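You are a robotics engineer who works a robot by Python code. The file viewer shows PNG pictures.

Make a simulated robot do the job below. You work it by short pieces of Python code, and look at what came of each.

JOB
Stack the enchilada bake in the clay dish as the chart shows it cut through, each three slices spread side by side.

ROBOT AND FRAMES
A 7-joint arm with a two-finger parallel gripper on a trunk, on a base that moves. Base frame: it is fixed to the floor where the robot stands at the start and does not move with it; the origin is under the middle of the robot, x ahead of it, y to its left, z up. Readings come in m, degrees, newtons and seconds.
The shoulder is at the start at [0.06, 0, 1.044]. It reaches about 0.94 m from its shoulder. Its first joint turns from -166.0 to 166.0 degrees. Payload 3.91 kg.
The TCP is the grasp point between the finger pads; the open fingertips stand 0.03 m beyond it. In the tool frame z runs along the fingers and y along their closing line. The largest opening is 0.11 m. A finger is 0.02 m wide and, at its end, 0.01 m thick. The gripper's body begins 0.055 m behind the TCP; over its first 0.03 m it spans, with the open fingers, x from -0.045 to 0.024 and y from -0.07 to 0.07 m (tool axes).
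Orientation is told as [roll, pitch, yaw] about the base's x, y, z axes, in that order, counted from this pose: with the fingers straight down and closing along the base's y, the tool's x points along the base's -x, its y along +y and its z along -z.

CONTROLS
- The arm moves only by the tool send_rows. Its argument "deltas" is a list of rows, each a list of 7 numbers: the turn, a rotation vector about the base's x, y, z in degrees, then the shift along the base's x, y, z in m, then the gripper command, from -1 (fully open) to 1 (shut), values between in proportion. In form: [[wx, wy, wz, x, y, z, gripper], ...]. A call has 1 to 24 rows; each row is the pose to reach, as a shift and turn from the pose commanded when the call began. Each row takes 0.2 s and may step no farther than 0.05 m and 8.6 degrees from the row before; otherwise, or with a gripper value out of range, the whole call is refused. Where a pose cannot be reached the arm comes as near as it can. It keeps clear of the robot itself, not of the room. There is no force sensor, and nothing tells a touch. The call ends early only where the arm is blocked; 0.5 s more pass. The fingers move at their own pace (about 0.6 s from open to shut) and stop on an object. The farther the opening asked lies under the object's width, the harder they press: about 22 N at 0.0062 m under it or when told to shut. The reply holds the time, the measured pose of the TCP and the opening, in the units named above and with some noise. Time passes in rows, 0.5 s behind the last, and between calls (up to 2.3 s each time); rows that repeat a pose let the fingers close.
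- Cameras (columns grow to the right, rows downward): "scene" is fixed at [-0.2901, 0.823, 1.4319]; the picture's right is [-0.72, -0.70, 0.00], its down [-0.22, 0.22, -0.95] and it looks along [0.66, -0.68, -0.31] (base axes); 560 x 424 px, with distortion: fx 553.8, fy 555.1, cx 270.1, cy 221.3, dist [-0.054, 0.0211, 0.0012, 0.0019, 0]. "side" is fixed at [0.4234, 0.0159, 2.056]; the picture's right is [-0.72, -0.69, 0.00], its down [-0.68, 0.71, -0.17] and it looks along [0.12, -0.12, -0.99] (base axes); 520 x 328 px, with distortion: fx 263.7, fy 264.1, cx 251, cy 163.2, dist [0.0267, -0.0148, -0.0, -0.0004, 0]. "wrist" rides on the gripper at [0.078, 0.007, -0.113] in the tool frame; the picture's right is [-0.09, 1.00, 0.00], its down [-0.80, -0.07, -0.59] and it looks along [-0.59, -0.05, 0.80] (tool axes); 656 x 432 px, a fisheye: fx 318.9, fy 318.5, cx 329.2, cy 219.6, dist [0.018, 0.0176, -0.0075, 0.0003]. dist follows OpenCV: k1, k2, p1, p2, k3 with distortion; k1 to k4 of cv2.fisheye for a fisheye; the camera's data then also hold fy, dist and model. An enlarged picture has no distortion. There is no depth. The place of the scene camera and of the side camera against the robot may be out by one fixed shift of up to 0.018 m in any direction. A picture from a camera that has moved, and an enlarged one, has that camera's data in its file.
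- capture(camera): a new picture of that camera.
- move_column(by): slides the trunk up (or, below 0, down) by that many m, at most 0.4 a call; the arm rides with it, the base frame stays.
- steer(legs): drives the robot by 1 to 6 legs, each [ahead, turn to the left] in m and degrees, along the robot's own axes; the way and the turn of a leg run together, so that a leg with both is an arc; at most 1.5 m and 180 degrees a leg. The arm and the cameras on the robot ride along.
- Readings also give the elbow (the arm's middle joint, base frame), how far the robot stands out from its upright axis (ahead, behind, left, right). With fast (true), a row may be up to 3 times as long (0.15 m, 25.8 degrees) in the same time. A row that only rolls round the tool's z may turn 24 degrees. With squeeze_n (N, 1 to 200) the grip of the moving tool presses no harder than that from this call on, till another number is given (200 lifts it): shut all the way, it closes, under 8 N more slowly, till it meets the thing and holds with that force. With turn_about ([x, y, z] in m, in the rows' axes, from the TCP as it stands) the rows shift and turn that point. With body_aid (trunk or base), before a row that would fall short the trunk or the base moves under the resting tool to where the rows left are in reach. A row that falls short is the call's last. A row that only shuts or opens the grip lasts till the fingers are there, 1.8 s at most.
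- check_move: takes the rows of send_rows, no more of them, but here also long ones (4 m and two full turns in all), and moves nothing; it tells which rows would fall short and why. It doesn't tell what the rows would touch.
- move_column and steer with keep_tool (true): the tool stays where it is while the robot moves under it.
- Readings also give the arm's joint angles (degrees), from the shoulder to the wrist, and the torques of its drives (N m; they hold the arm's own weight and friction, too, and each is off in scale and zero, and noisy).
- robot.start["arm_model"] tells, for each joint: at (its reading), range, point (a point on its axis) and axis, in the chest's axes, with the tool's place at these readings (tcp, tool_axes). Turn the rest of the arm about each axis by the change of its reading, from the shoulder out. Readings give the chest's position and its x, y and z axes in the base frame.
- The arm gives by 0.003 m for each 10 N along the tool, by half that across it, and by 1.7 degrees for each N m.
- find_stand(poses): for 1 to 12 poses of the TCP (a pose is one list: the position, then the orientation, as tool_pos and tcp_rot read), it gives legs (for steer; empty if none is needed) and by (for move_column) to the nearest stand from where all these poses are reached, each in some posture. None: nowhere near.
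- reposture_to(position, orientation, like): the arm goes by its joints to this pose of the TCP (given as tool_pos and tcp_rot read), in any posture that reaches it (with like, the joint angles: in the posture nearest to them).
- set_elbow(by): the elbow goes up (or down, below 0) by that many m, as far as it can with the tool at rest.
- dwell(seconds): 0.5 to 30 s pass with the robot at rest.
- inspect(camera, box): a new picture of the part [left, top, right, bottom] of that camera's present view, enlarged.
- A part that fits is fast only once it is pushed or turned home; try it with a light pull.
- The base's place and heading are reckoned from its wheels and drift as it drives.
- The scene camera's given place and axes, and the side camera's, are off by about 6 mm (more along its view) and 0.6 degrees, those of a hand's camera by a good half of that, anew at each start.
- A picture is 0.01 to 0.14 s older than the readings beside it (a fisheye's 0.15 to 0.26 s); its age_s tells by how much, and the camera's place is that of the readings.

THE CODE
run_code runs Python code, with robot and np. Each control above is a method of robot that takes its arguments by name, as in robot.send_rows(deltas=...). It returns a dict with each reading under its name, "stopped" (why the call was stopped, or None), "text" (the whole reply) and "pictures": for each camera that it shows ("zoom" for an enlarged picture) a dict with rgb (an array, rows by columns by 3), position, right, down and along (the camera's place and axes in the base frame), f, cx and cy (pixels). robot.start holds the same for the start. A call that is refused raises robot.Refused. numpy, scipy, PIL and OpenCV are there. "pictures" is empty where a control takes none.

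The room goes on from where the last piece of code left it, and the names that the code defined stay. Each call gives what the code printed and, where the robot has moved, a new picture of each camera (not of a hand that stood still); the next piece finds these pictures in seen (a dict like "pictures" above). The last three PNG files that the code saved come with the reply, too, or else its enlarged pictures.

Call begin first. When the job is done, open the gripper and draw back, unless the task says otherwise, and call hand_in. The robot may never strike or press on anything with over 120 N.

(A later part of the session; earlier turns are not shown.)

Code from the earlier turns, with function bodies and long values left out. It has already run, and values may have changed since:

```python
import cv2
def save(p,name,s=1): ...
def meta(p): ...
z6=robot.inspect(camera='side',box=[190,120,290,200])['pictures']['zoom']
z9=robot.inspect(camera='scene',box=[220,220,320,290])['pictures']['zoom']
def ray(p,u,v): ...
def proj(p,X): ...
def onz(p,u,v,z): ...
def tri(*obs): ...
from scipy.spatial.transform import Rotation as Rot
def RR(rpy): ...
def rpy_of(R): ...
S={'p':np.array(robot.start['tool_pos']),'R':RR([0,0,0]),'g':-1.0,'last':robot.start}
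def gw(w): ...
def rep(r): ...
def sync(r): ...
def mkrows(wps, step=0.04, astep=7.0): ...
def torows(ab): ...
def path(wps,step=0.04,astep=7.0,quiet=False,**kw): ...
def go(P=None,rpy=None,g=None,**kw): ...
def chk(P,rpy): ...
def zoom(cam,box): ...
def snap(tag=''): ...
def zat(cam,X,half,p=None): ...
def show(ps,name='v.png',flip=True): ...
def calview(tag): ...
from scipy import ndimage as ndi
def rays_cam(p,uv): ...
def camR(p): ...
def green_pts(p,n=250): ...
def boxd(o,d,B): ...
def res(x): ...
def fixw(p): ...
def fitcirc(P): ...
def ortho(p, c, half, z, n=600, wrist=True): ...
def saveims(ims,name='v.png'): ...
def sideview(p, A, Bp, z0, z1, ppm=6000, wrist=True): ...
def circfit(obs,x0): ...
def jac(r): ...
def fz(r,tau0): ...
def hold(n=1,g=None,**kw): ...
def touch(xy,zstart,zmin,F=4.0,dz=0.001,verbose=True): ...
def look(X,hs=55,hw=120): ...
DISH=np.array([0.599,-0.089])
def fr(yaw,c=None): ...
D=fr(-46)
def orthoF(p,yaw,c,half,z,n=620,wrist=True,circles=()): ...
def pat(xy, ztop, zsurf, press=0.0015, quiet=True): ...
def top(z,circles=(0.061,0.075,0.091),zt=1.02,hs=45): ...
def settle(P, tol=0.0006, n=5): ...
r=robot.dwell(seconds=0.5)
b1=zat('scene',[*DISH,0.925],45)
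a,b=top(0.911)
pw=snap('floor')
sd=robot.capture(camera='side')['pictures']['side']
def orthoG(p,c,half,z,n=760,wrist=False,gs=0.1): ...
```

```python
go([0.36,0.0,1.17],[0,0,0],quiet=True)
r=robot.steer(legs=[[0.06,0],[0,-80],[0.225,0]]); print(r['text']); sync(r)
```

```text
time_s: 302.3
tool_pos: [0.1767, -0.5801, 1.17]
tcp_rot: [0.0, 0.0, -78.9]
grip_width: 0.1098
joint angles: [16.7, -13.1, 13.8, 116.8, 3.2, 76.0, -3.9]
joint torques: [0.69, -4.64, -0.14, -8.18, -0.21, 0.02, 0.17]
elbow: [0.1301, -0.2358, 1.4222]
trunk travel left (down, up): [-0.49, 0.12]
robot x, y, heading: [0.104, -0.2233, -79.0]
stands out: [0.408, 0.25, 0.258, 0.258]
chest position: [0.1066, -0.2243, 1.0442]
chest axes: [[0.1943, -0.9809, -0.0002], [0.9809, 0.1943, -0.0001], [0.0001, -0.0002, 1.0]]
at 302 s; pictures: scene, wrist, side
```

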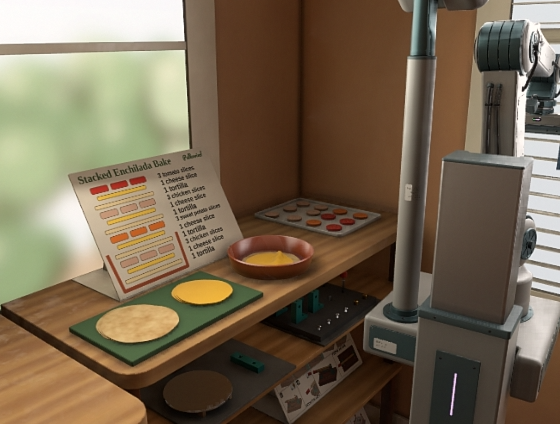

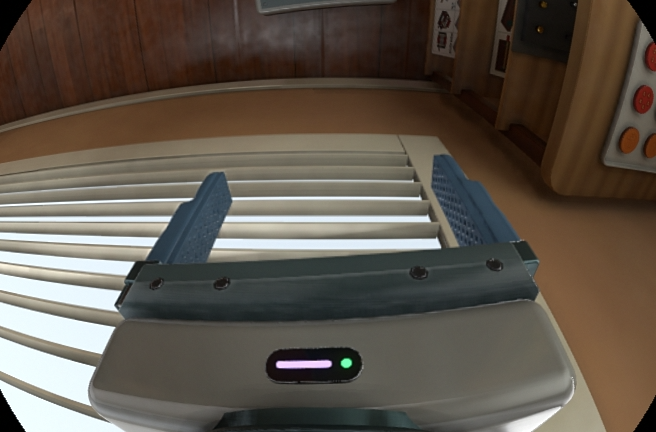

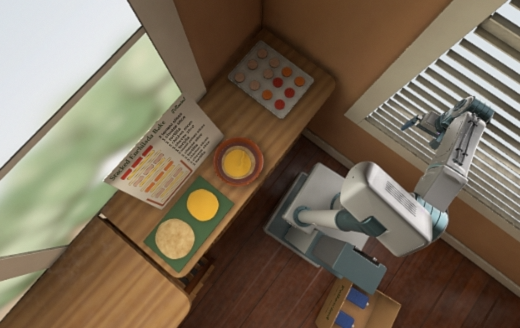

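```python
r=robot.steer(legs=[[0,84.5],[0.07,0]]); print(r['text']); sync(r)
```

```text
time_s: 307.2
tool_pos: [0.5352, -0.1774, 1.1694]
tcp_rot: [0.0, 0.1, 5.8]
grip_width: 0.1098
joint angles: [16.7, -13.1, 13.7, 116.9, 3.2, 76.0, -3.9]
joint torques: [0.54, -4.47, -0.1, -8.35, -0.23, 0.07, 0.18]
elbow: [0.1865, -0.192, 1.4222]
trunk travel left (down, up): [-0.49, 0.12]
robot x, y, heading: [0.175, -0.2177, 6.1]
stands out: [0.408, 0.251, 0.258, 0.258]
chest position: [0.1754, -0.217, 1.0449]
chest axes: [[0.9944, 0.1055, -0.0004], [-0.1055, 0.9944, -0.0001], [0.0004, 0.0001, 1.0]]
at 307 s; pictures: scene, wrist, side
```

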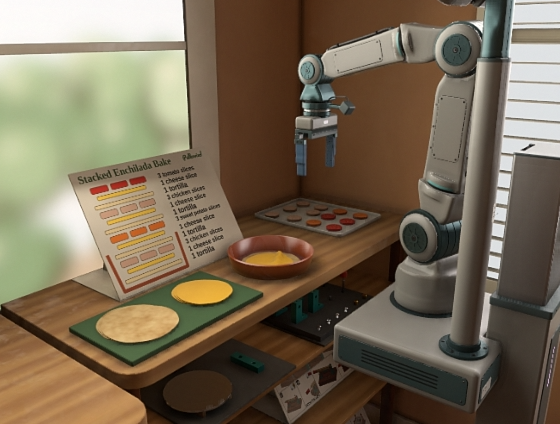

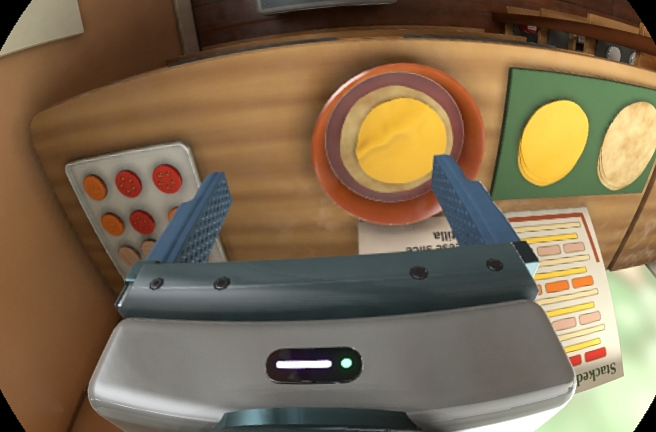

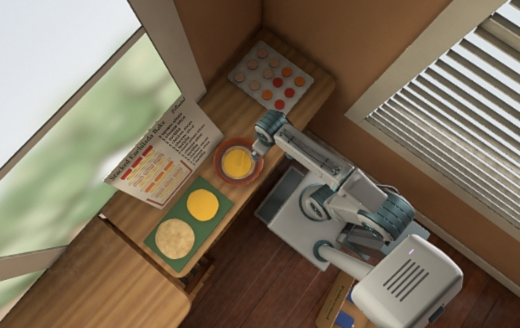

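```python
go([0.59,-0.10,1.06],[0,0,-20],quiet=True)
a,b=top(0.911)
o1=orthoF(a,-46,DISH,0.11,0.908,circles=(0.061,0.075,0.091))
go([0.64,-0.25,1.10],[0,0,-20],quiet=True)
chk([0.77,-0.47,1.10],[0,0,0])
go([0.77,-0.47,1.10],[0,0,0])
pT=snap('tray'); t1=zoom('wrist',[190,0,470,280])
saveims([o1,orthoG(t1,[0.77,-0.47],0.2,0.911,wrist=True,gs=0.02)])
```

```text
every row is in reach
t 313.8 pos [0.766, -0.4715, 1.1003] rot [0.1, 0.2, -0.1] w 0.1098 q [38.9, 34.2, 11.5, 67.7, -6.6, 78.9, -21.9]
at 314 s; pictures: scene, wrist, side, v.png
```

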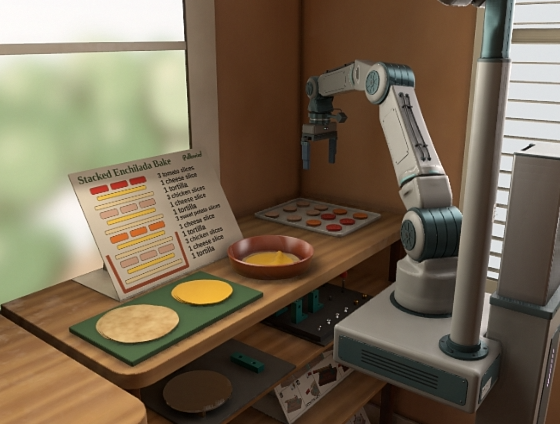

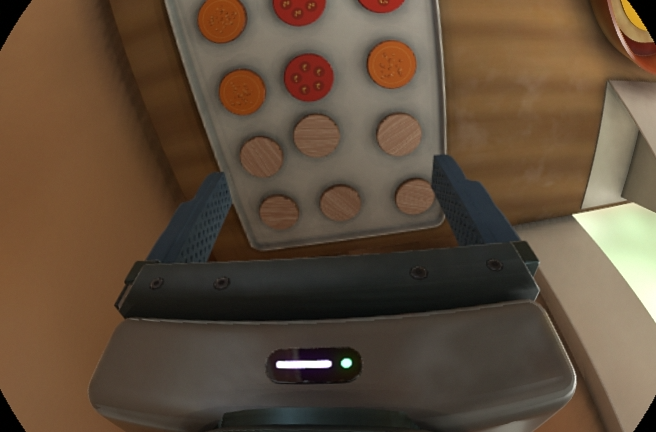

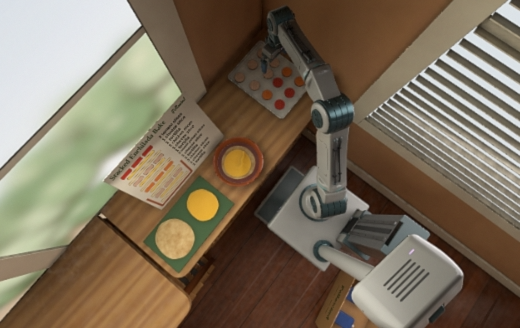

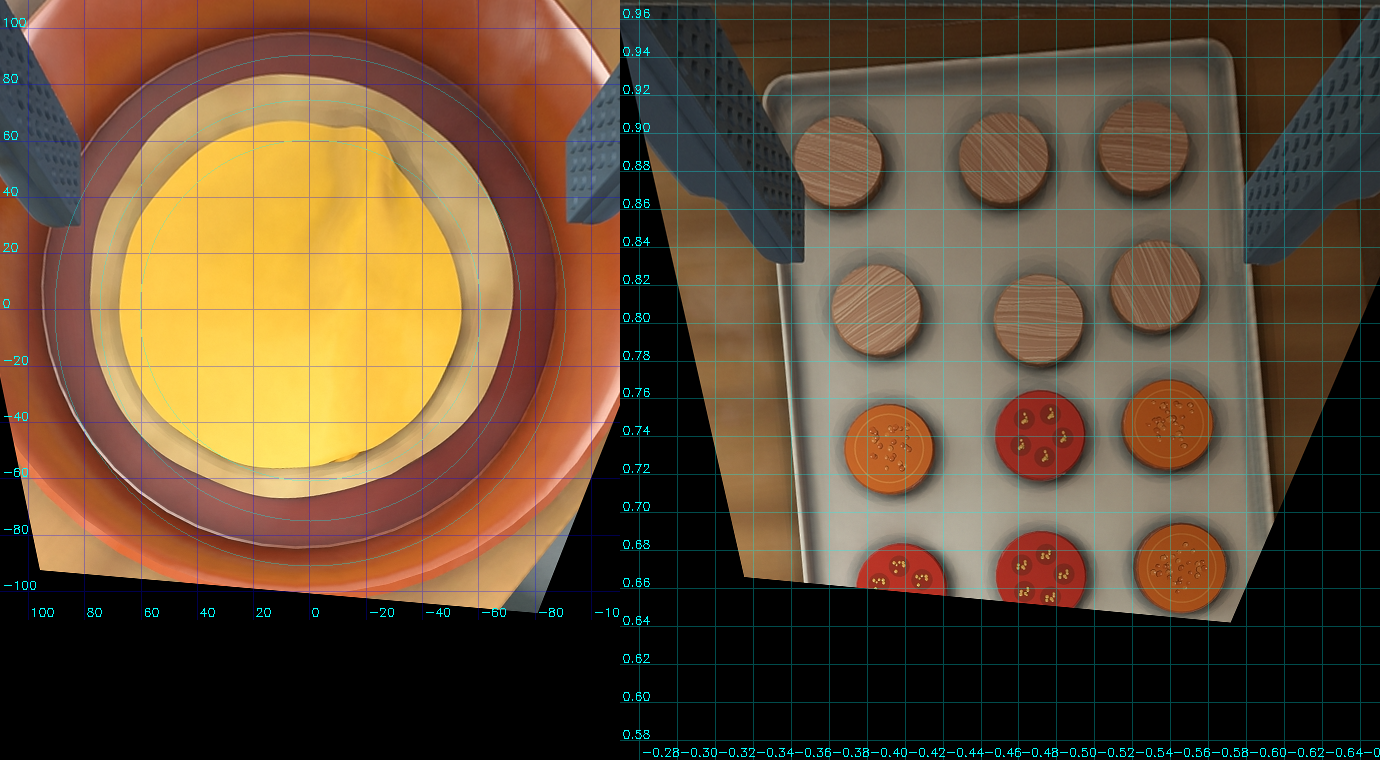

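```python
DISH=np.array([0.6068,-0.0912]); D=fr(-46)
pf=fixw(pT)
print('right wall',onz(pf,100,5,0.9),onz(pf,185,195,0.9),'back wall',onz(pf,500,226,0.9),onz(pf,560,217,0.9), onz(pf,235,258,0.9))
SL={'c1':(0.8846,-0.3849),'c2':(0.8867,-0.4718),'c3':(0.8936,-0.5456),'c4':(0.8066,-0.4049),'c5':(0.8019,-0.4903),'c6':(0.8198,-0.552),
    's1':(0.7339,-0.4118),'s2':(0.7465,-0.5583),'s3':(0.6712,-0.5651),'t1':(0.7408,-0.4913),'t2':(0.660,-0.418),'t3':(0.6664,-0.4913)}
TRC=np.array([0.776,-0.481]); TRY=5.3
def clear(k,yaw,w=0.058,left=None):
    F=fr(yaw,SL[k]); pts=np.array([F(a,s*(w/2+t),0)[:2] for a in np.linspace(-0.01,0.01,5) for s in (1,-1) for t in (0,0.005,0.011)])
    c=min([np.linalg.norm(pts-np.array(v),axis=1).min()-0.0237 for n,v in SL.items() if n!=k]+[1])
    e=(pts-TRC)@Rot.from_euler('z',TRY,degrees=True).as_matrix()[:2,:2]
    return min(c,0.155-np.abs(e[:,0]).max(),0.115-np.abs(e[:,1]).max())
for k in SL: print(k,[(y,round(clear(k,y)*1000)) for y in range(-90,91,15)])
for k in ('c1','c2','c3','c6'):
    print(k); chk([*SL[k],0.934],[0,0,-40])
```

```text
right wall [ 0.6158 -0.7031  0.9   ] [ 0.8617 -0.6644  0.9   ] back wall [ 0.9468 -0.2556  0.9   ] [ 0.9403 -0.1523  0.9   ] [ 0.97   -0.6261  0.9   ]
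c1 [(-90, -3), (-75, -3), (-60, -3), (-45, -4), (-30, -9), (-15, -12), (0, -11), (15, -12), (30, -11), (45, -8), (60, -2), (75, -3), (90, -3)]
c2 [(-90, 3), (-75, 3), (-60, 3), (-45, 7), (-30, 13), (-15, 10), (0, 10), (15, 9), (30, 11), (45, 11), (60, 5), (75, 3), (90, 3)]
c3 [(-90, 3), (-75, 3), (-60, 3), (-45, 7), (-30, 1), (-15, -1), (0, -1), (15, -1), (30, -1), (45, 3), (60, 5), (75, 3), (90, 3)]
c4 [(-90, 9), (-75, 8), (-60, 10), (-45, 9), (-30, 4), (-15, 1), (0, 1), (15, 1), (30, 2), (45, 5), (60, 11), (75, 9), (90, 9)]
c5 [(-90, -3), (-75, -4), (-60, 0), (-45, 9), (-30, 13), (-15, 4), (0, -1), (15, 1), (30, -1), (45, 3), (60, 1), (75, -4), (90, -3)]
c6 [(-90, 10), (-75, 9), (-60, 10), (-45, 7), (-30, 2), (-15, -1), (0, -1), (15, -1), (30, -1), (45, 3), (60, 9), (75, 9), (90, 10)]
s1 [(-90, 9), (-75, 8), (-60, 10), (-45, 9), (-30, 4), (-15, 1), (0, 1), (15, 1), (30, 2), (45, 5), (60, 11), (75, 9), (90, 9)]
s2 [(-90, 10), (-75, 9), (-60, 10), (-45, 8), (-30, 2), (-15, 0), (0, 0), (15, 0), (30, 0), (45, 4), (60, 9), (75, 9), (90, 10)]
s3 [(-90, 2), (-75, 2), (-60, 2), (-45, 6), (-30, 3), (-15, 0), (0, 0), (15, 0), (30, 0), (45, 4), (60, 4), (75, 2), (90, 2)]
t1 [(-90, -3), (-75, -4), (-60, 0), (-45, 9), (-30, 9), (-15, 3), (0, 3), (15, 3), (30, 4), (45, 10), (60, 1), (75, -4), (90, -3)]
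t2 [(-90, 5), (-75, 4), (-60, 5), (-45, 8), (-30, 3), (-15, 1), (0, 1), (15, 0), (30, 1), (45, 4), (60, 7), (75, 4), (90, 5)]
t3 [(-90, 4), (-75, 4), (-60, 4), (-45, 8), (-30, 14), (-15, 9), (0, 10), (15, 9), (30, 10), (45, 12), (60, 6), (75, 4), (90, 4)]
c1
every row is in reach
c2
every row is in reach
c3
would fall short: row 1 (row 1: the arm is stretched; short by 0.022 m and 4.0 degrees; no clear posture reaches the last pose from here; it does with the base 0.1 m ahead and 0.0 to the left; it does with the tool turned by [3.0, -30.0, 0.0] degrees about the base axes; with body_aid the robot looks for a place from which the rows are in reach)
c6
every row is in reach
at 314 s; pictures: scene, wrist, side
```

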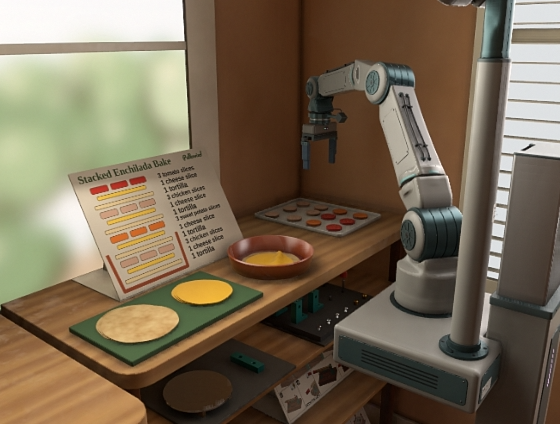

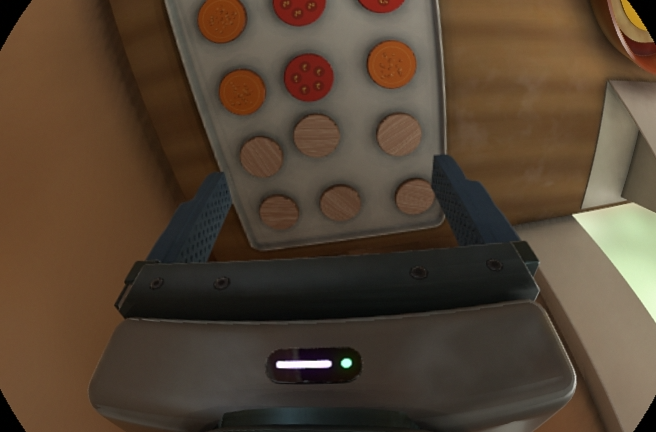

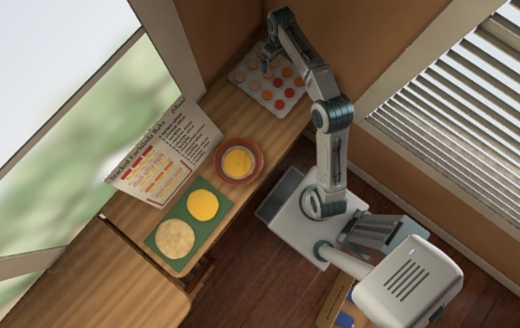

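```python
def findslice(p,c,z,rad=0.0237,search=0.008):
    p=fixw(p); n=401; half=0.04
    t=np.linspace(-half,half,n); X,Y=np.meshgrid(c[0]+t,c[1]+t,indexing='ij')
    uv=proj(p,np.stack([X.ravel(),Y.ravel(),np.full(n*n,z)],1)).reshape(n,n,2).astype(np.float32)
    im=cv2.remap(p['rgb'],uv[...,0],uv[...,1],cv2.INTER_LINEAR).astype(np.float32)
    s=cv2.GaussianBlur((im[...,0]-im[...,1])/(im[...,0]+im[...,1]+10),(0,0),1.5)
    # use the far half of the outline (no side wall seen there) and the flanks
    cam=p['position'][:2]; az=np.arctan2(c[1]-cam[1],c[0]-cam[0]); th=az+np.radians(np.linspace(-100,100,90))
    best=(-1,0,0); k=(n-1)/(2*half)
    for dx in np.arange(-search,search+1e-9,0.0004):
        dys=np.arange(-search,search+1e-9,0.0004)[:,None]
        f=lambda r_: ndi.map_coordinates(s,[np.broadcast_to((dx+r_*np.cos(th)+half)*k,(len(dys),len(th))),(dys+r_*np.sin(th)+half)*k],order=1)
        sc=np.clip(f(rad-0.0007)-f(rad+0.0007),-0.02,0.06).mean(1); j=sc.argmax()
        if sc[j]>best[0]: best=(sc[j],dx,dys[j,0])
    vis=np.ascontiguousarray(im.astype(np.uint8)); cv2.circle(vis,(int((best[2]+half)*k),int((best[1]+half)*k)),int(rad*k),(0,255,0),1)
    return np.array([c[0]+best[1],c[1]+best[2]]),best[0],vis[::-1,::-1]
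def hover(k,yaw,pitch=0,w=0.060):
    c=np.array(SL[k]); R=RR([0,pitch,yaw]); tip=np.r_[c,0.955]
    go(np.r_[c,1.03]-R[:,2]*0.0,[0,pitch,yaw],g=gw(w),quiet=True,squeeze_n=15)
    go(tip-0.03*R[:,2],quiet=True,step=0.025); robot.dwell(seconds=0.5)
    z=zat('wrist',np.r_[c,0.911],100); c2,sc,vis=findslice(z,c,0.911)
    print(k,'found',c2,'shift',(c2-c)*1000,'score %.3f'%sc); SL[k]=tuple(c2); return z,vis
z,vis=hover('c4',-55)
saveims([z['rgb'][::-1,::-1],vis])
```

```text
c4 found [ 0.8078 -0.4057] shift [ 1.2 -0.8] score 0.060
at 318 s; pictures: scene, wrist, side, v.png
```

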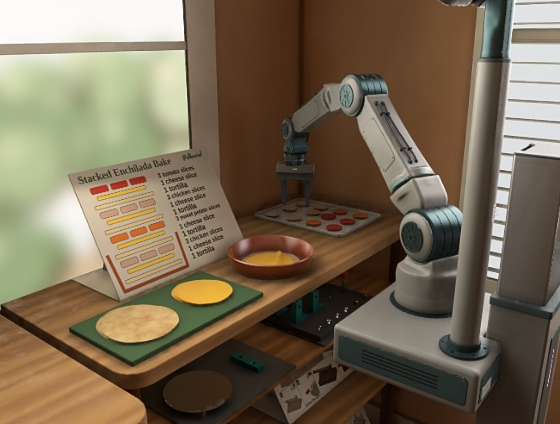

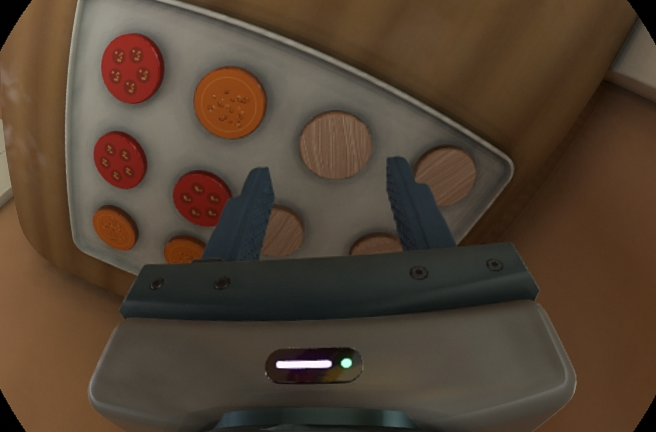

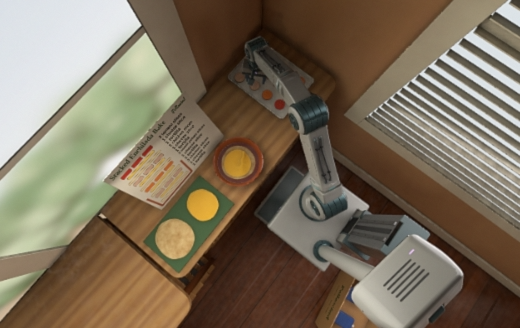

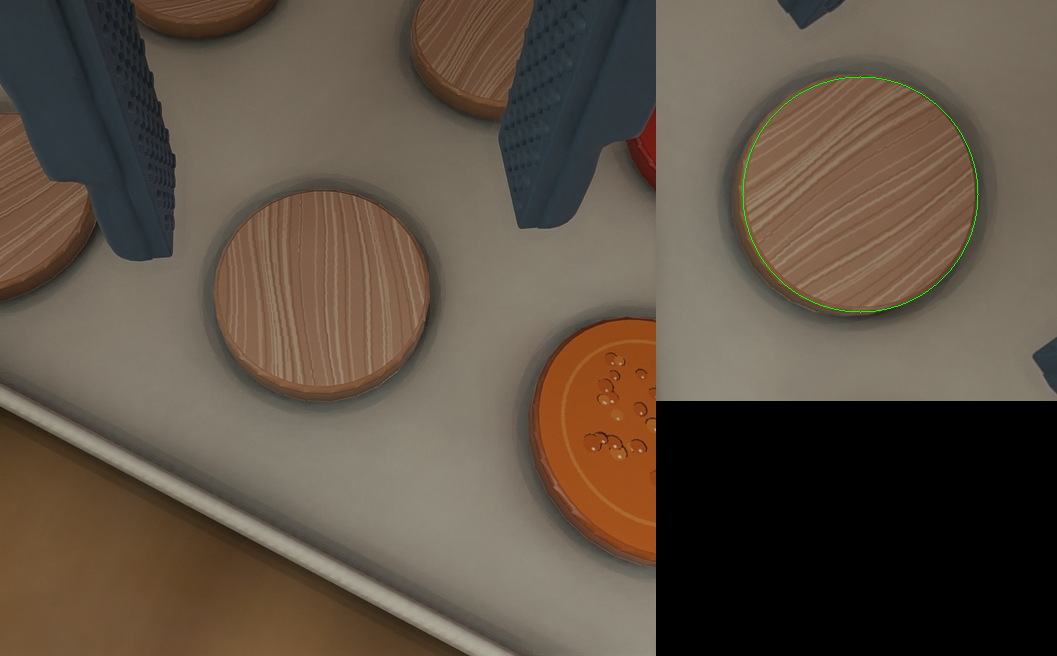

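```python
c=np.array(SL['c4'])
go([*c,0.95],step=0.012,quiet=True)
r,f=touch(c,0.941,0.930,F=2.5)
ZT=r['tool_pos'][2]
r=go([*c,ZT+0.0015],quiet=True); r=settle([*c,ZT+0.0012],tol=0.0009); rep(r)
r=hold(1,gw(0.051)); r=hold(4,gw(0.043),squeeze_n=5); rep(r)
a=zat('wrist',[*c,0.91],90)
r=go([*c,0.97],step=0.008); robot.dwell(seconds=0.5)
a2_=zat('wrist',[*c,0.94],90); b=zat('scene',[*c,0.93],25)
saveims([a['rgb'][::-1,::-1],a2_['rgb'][::-1,::-1],b['rgb']])
```

```text
cmd 0.9400 [0.807, -0.4057, 0.9392] f 0.6
cmd 0.9390 [0.8089, -0.4069, 0.9391] f 0.8
cmd 0.9380 [0.8069, -0.4068, 0.9375] f 0.6
cmd 0.9370 [0.8059, -0.4079, 0.9368] f 1.0
cmd 0.9360 [0.8074, -0.4068, 0.9365] f 0.8
cmd 0.9350 [0.806, -0.4064, 0.9335] f 0.1
cmd 0.9340 [0.807, -0.4069, 0.9332] f 0.7
cmd 0.9330 [0.8072, -0.407, 0.9331] f 1.3
cmd 0.9320 [0.8074, -0.4072, 0.9331] f 4.7
t 326.9 pos [0.8079, -0.4068, 0.9347] rot [-0.1, 0.0, -55.0] w 0.06 q [24.6, 43.6, -0.4, 78.5, 0.2, 57.9, 35.9]  
t 328.7 pos [0.8081, -0.4068, 0.9346] rot [-0.2, 0.0, -54.8] w 0.0455 q [24.6, 43.6, -0.4, 78.4, 0.2, 58.0, 35.9]  
t 330.1 pos [0.8068, -0.4073, 0.9683] rot [-0.2, 0.0, -54.9] w 0.0452 q [24.6, 41.2, -0.6, 76.7, 0.3, 62.1, 35.7]
at 331 s; pictures: scene, wrist, side, v.png
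```

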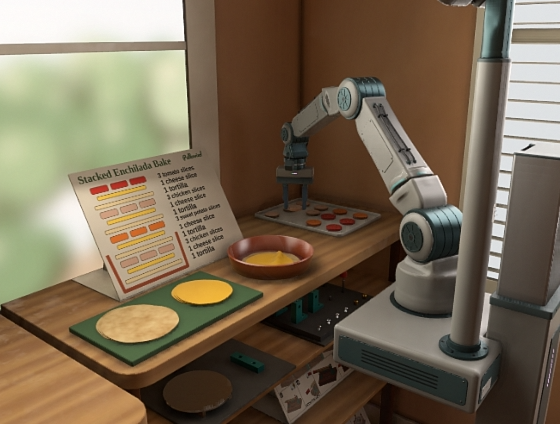

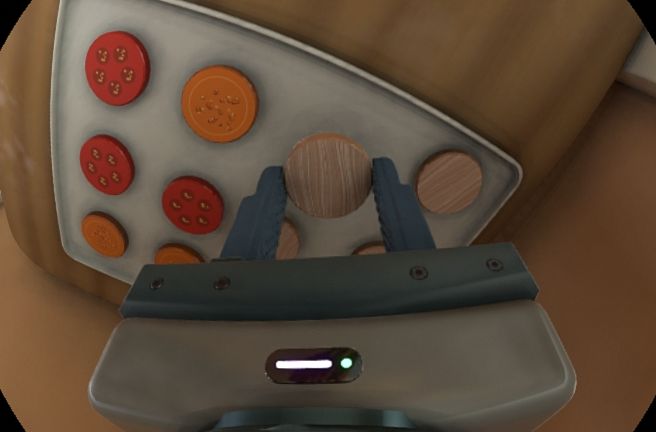

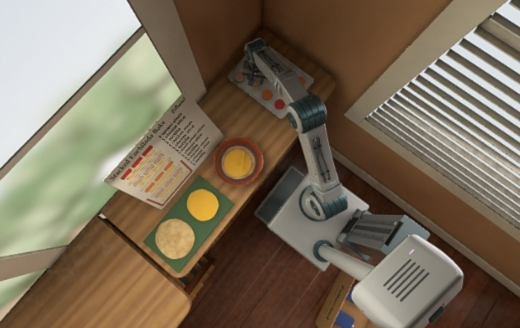

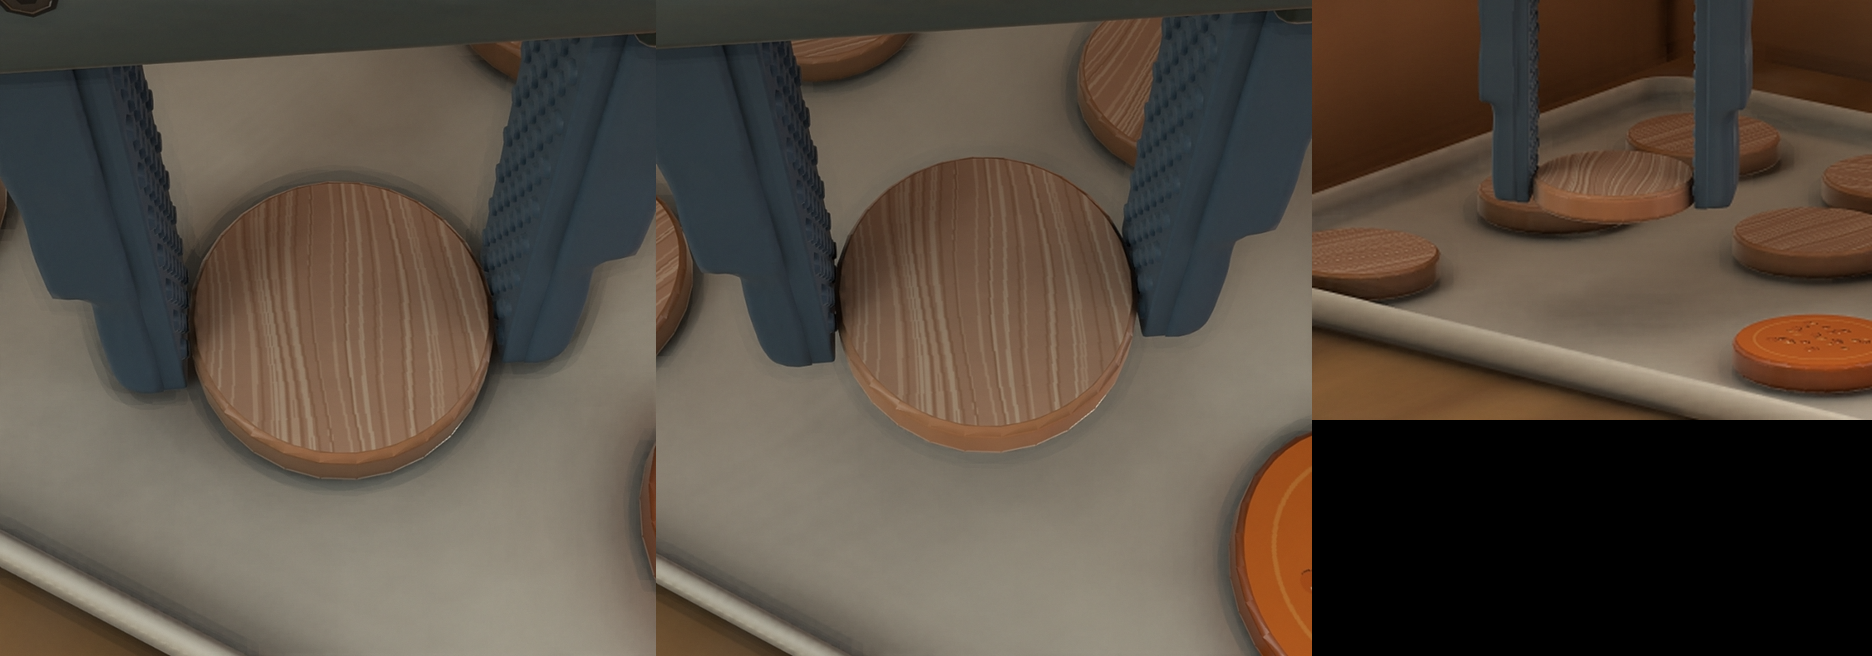

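```python
RAD=0.032
SPOT={'LN':((-RAD*0.866,RAD*0.5+0.001),-70),'LF':((RAD*0.866,RAD*0.5+0.001),-16),'R':((0,-RAD+0.001),40)}
def to_dish(ab,yaw,zs,pitch=0):
    p=S['p'].copy(); R=RR([0,pitch,yaw]); off=-0.03*R[:,2]+np.array([0,0,-0.03])
    r=path([([p[0],p[1],1.02],None,None,0.025),([0.63,-0.29,1.03],RR([0,pitch,(yaw+rpy_of(S['R'])[2])/2]),None,0.04),(D(*ab,1.02)+off,R,None,0.035),(D(*ab,zs+0.025)+off,None,None,0.02)],quiet=True,astep=8)
    return off
def setdown(ab,zs,off=np.zeros(3),F=1.8):
    # zs: TCP height at which the tips would rest on the layer below
    xy=(D(*ab,0)+off)[:2]
    r,f=touch(xy,zs+0.008+off[2],zs-0.003+off[2],F=F,verbose=False); print('set down at',r['tool_pos'],'f %.1f'%f,'w',r['grip_width'])
    z=r['tool_pos'][2]
    go([*xy,z],quiet=True)
    hold(3,gw(0.056),squeeze_n=15)
    go([*xy,z+0.02],step=0.007,quiet=True); go([*xy,1.02],quiet=True)
    return z
ab,yaw=SPOT['LN']
off=to_dish(ab,yaw,0.941); rep(S['last'])
setdown(ab,0.941)
_=top(0.918)
```

```text
t 334.7 pos [0.5995, -0.059, 0.9644] rot [-0.1, 0.1, -69.6] w 0.0452 q [-6.0, 14.9, 11.7, 123.0, -4.2, 42.6, 96.2]  
set down at [0.5995, -0.0602, 0.9412] f 2.1 w 0.0454
at 346 s; pictures: scene, wrist, side, v.png
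```

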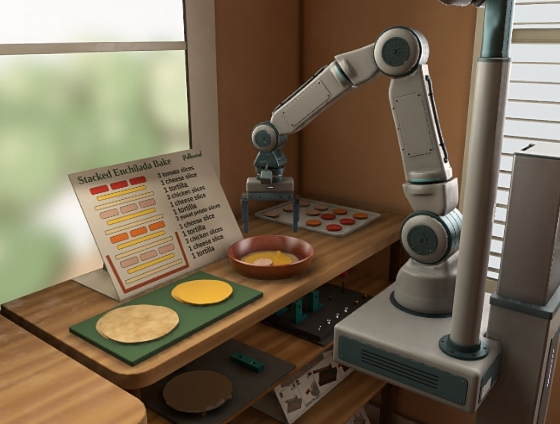

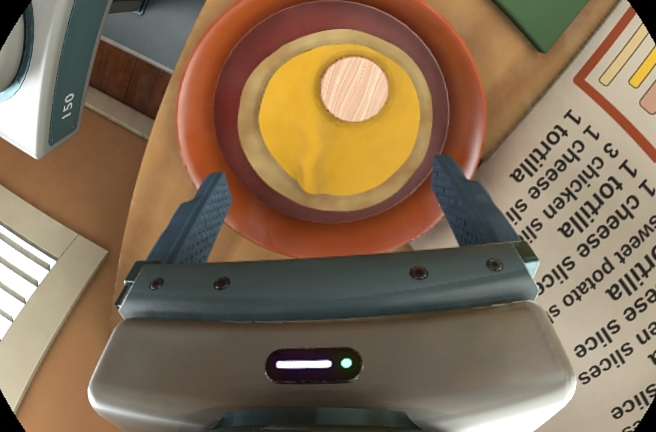

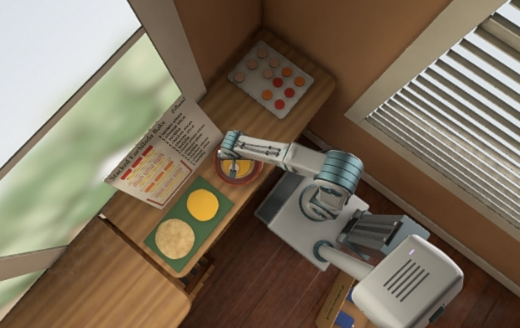

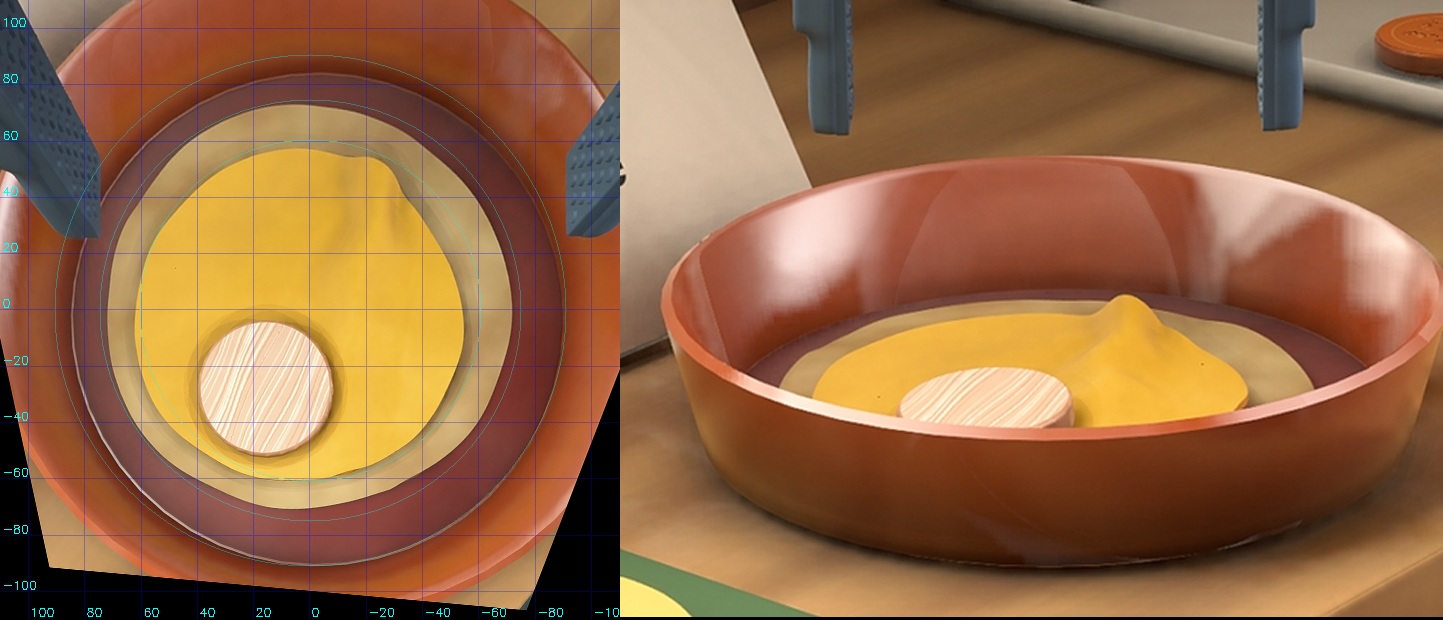

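```python
def to_tray(k,yaw,pitch=0):
    go([0.63,-0.29,1.04],[0,0,(yaw+rpy_of(S['R'])[2])/2],quiet=True,astep=8)
    return hover(k,yaw,pitch)
def grab(k,dz=0.0013):
    c=np.array(SL[k]); R=S['R']; off=-0.03*R[:,2]+np.array([0,0,-0.03])
    P=np.r_[c,ZT+dz]+off
    r=robot.dwell(seconds=0.5); S['tau0']=np.array(r['joint torques'])
    r=go(P+[0,0,0.014],step=0.012,quiet=True); r=settle(P+[0,0,0.014],tol=0.0012,n=3)
    r=go(P+[0,0,0.002],step=0.004,quiet=True); f=fz(r,S['tau0'])
    if f>4: rep(r); go(P+[0,0,0.03]); raise RuntimeError('met something %.1f'%f)
    r=go(P,quiet=True); r=settle(P,tol=0.0009); z=r['tool_pos'][2]; e=np.array(r['tool_pos'])-P
    r=hold(1,gw(0.051)); r=hold(4,gw(0.043),squeeze_n=5)
    r=go(P+[0,0,0.035],step=0.008,quiet=True); print(k,'grip err',e*1000,'w',r['grip_width'])
    assert r['grip_width']>0.044
    return e
z,vis=to_tray('c5',-35)
n6=zoom('side',[190,120,290,200]); n9=zoom('scene',[220,220,320,290])
saveims([z6['rgb'],n6['rgb'],vis],'v0.png'); saveims([z9['rgb'],n9['rgb']],'v1.png')
e=grab('c5'); a=zat('wrist',[*SL['c5'],0.94],90); show([a]); del SL['c4']
```

```text
c5 found [ 0.8035 -0.4907] shift [ 1.6 -0.4] score 0.060
c5 grip err [-0.4 -0.1 -0.1] w 0.0449
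at 359 s; pictures: scene, wrist, side, v0.png, v1.png, v.png
```

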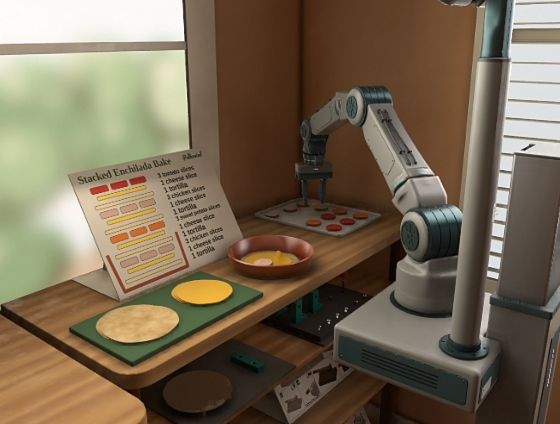

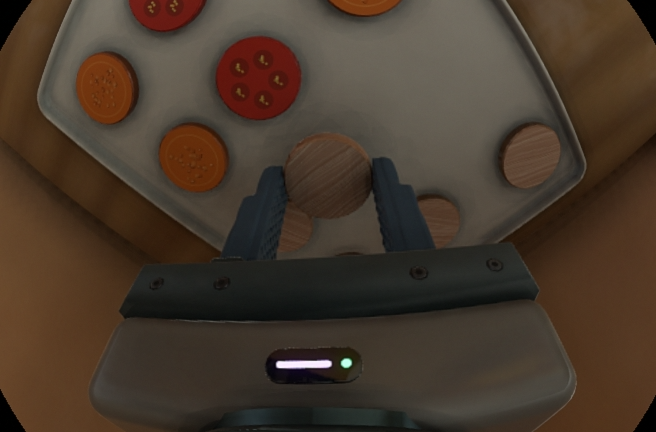

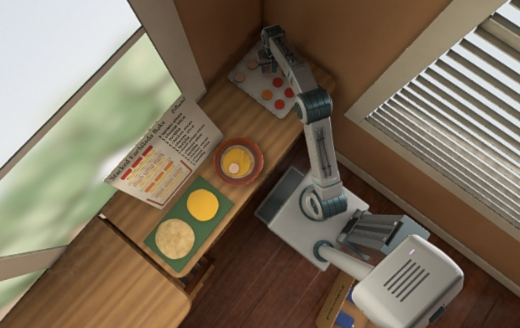

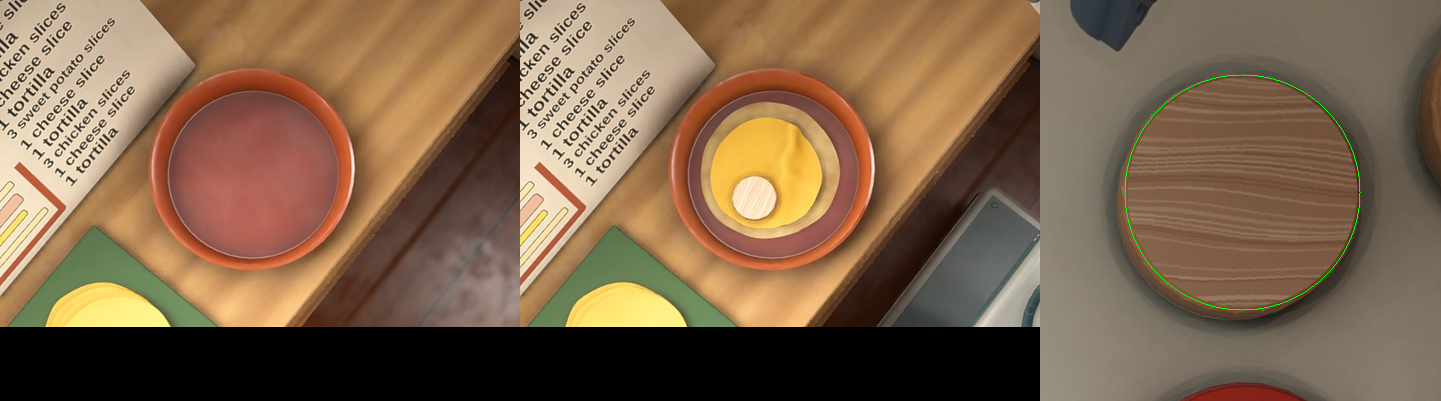

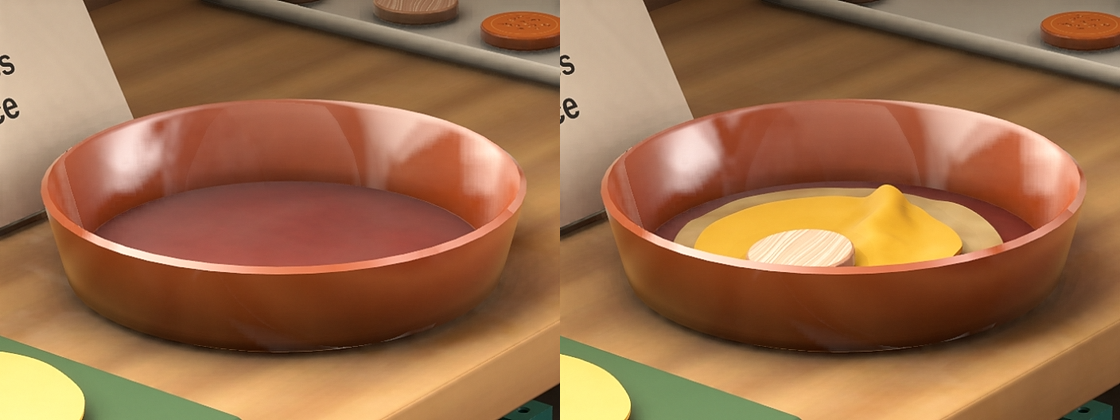

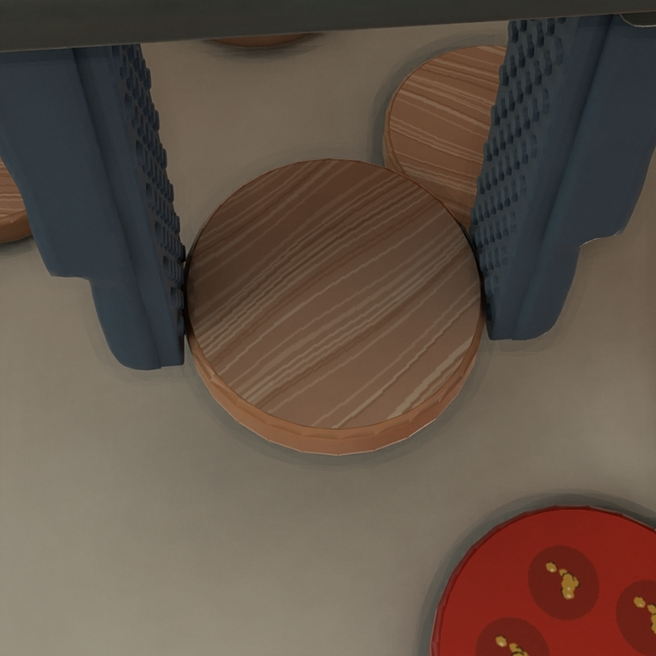

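```python
def setdown(ab,zs,off=np.zeros(3),F=1.5):
    xy=(D(*ab,0)+off)[:2]
    r,f=touch(xy,zs+0.007+off[2],zs-0.003+off[2],F=F,verbose=False); print('set down at',r['tool_pos'],'f %.1f'%f,'w',r['grip_width'])
    z=r['tool_pos'][2]
    r=go([*xy,z+0.001],quiet=True); print(' release at',r['tool_pos'])
    hold(3,gw(0.056),squeeze_n=15)
    go([*xy,z+0.02],step=0.007,quiet=True); go([*xy,1.02],quiet=True)
    return z
ab,yaw=SPOT['LF']; off=to_dish(ab,yaw,0.941); setdown(ab,0.941); del SL['c5']
z,vis=to_tray('c6',-55); e=grab('c6'); del SL['c6']
ab,yaw=SPOT['R']; off=to_dish(ab,yaw,0.942); setdown(ab,0.942)
_=top(0.918)
```

```text
set down at [0.6374, -0.1, 0.9415] f 1.6 w 0.0449
 release at [0.6372, -0.1, 0.9429]
c6 found [ 0.8214 -0.5536] shift [ 1.6 -1.6] score 0.060
c6 grip err [-0.8 -1.5  0.4] w 0.0446
set down at [0.585, -0.1136, 0.9431] f 1.6 w 0.0446
 release at [0.5848, -0.114, 0.9432]
at 403 s; pictures: scene, wrist, side, v.png
```

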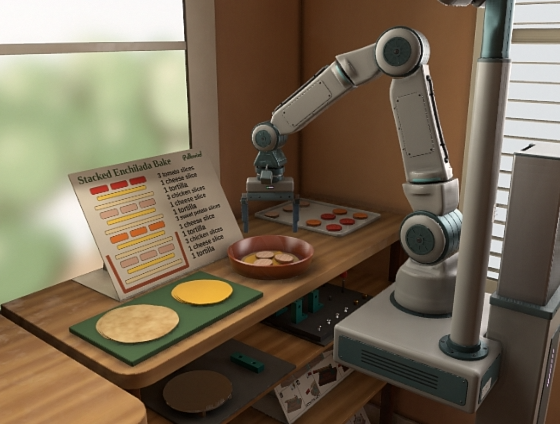

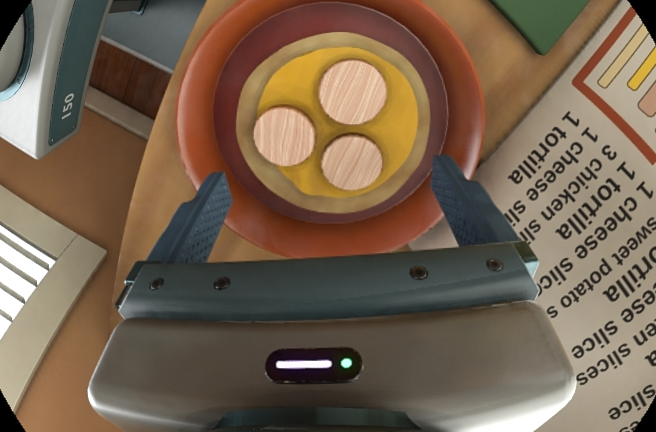

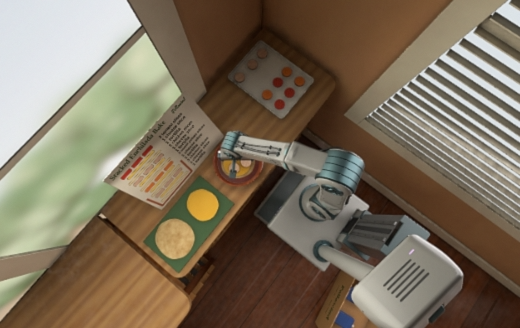

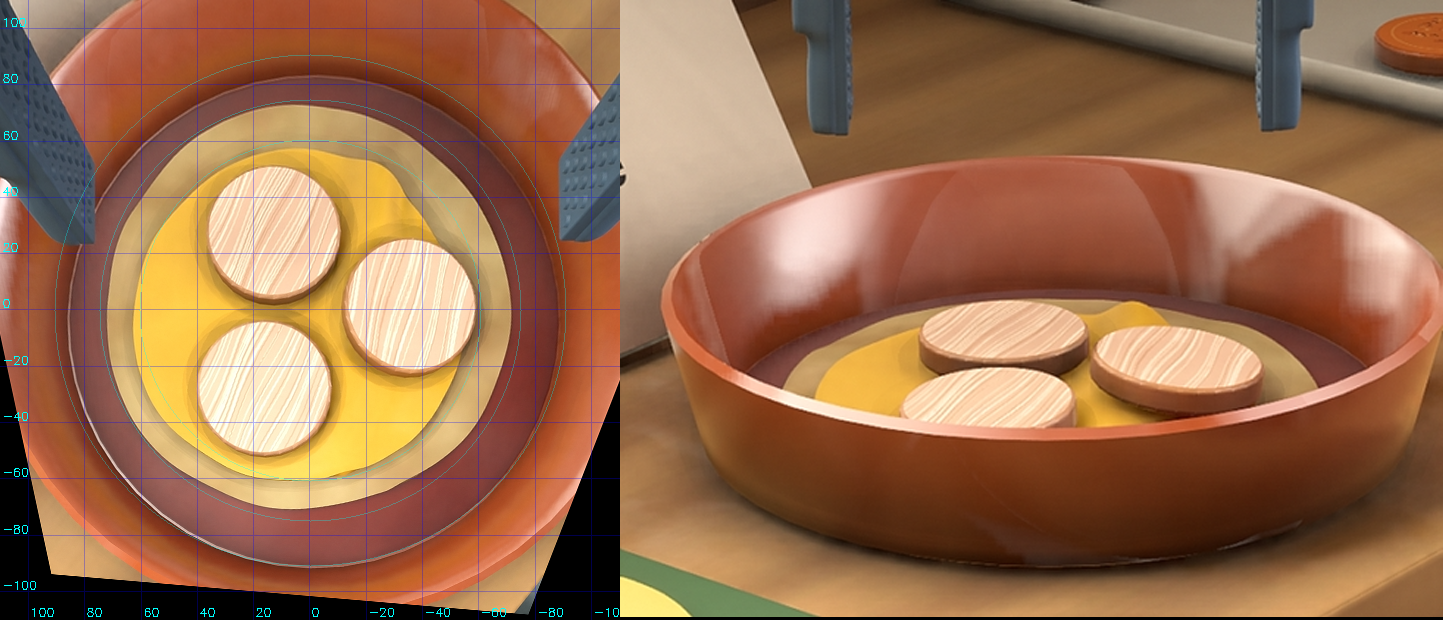

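```python
def pile_view(c,z):
    go([c[0]-0.012,c[1],1.02],[0,0,0],g=-1,quiet=True); robot.dwell(seconds=0.5)
    a=zat('wrist',[*c,z],115); return a
go([0.57,0.1,1.05],[0,0,0],quiet=True)
a=pile_view([0.578,0.147],0.918); oc=orthoF(a,0,[0.578,0.147],0.1,0.9185,circles=(0.061,))
a=pile_view([0.56,0.32],0.917); ot=orthoF(a,0,[0.56,0.32],0.1,0.9175,circles=(0.075,))
saveims([ot,oc]); rep(S['last'])
```

```text
t 407.1 pos [0.5448, 0.3173, 1.0203] rot [-0.1, 0.2, 0.0] w 0.1097 q [-36.7, 42.8, 29.8, 70.6, -20.8, 71.8, 72.3]
at 408 s; pictures: scene, wrist, side, v.png
```

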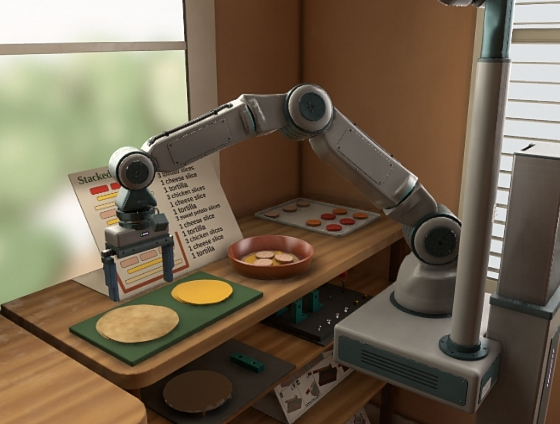

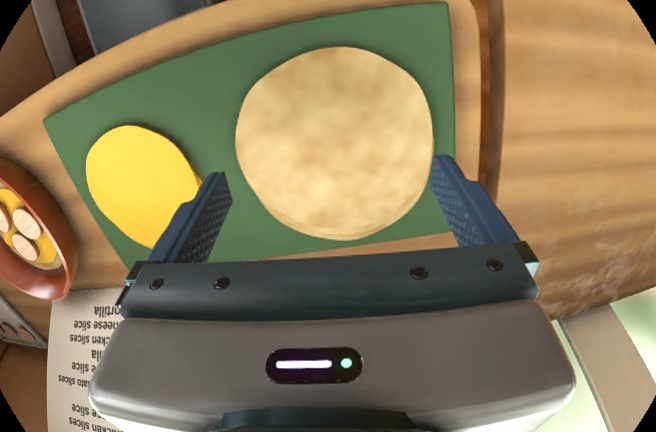

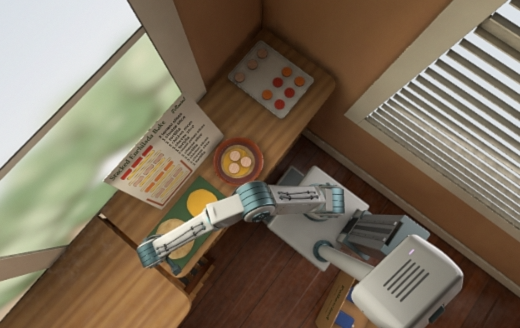

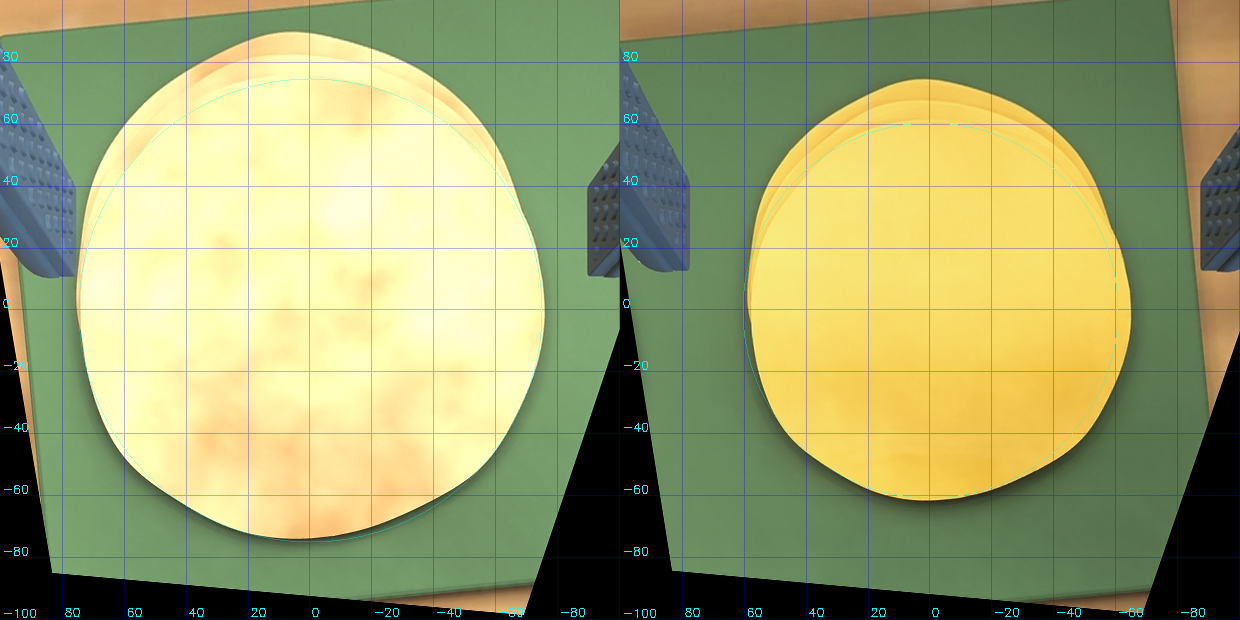

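```python
def press(xy,zs,F):
    go([*xy,zs+0.02],quiet=True,step=0.02)
    r,f=touch(xy,zs+0.005,zs-0.007,F=F,verbose=False); print('pressed',r['tool_pos'],r['tcp_rot'],'f %.1f'%f); return r
def closeto(ws,sq=15):
    for w in ws:
        r=hold(2,gw(w),squeeze_n=sq); print(r['tool_pos'],r['grip_width'],'f %.1f'%fz(r,S['tau0']))
go([0.562,0.281,0.99],g=gw(0.05),quiet=True,squeeze_n=15)
press([0.562,0.281],0.9477,5)
closeto((0.044,0.038,0.032))
_=look([0.56,0.30,0.925],hs=55,hw=130)
```

```text
pressed [0.5603, 0.2801, 0.9469] [0.2, 0.2, 0.1] f 5.8
[0.5614, 0.2786, 0.9467] 0.0433 f 5.7
[0.5618, 0.2786, 0.9467] 0.0373 f 5.6
[0.5618, 0.2785, 0.9468] 0.0319 f 6.7
at 419 s; pictures: scene, wrist, side, v.png
```

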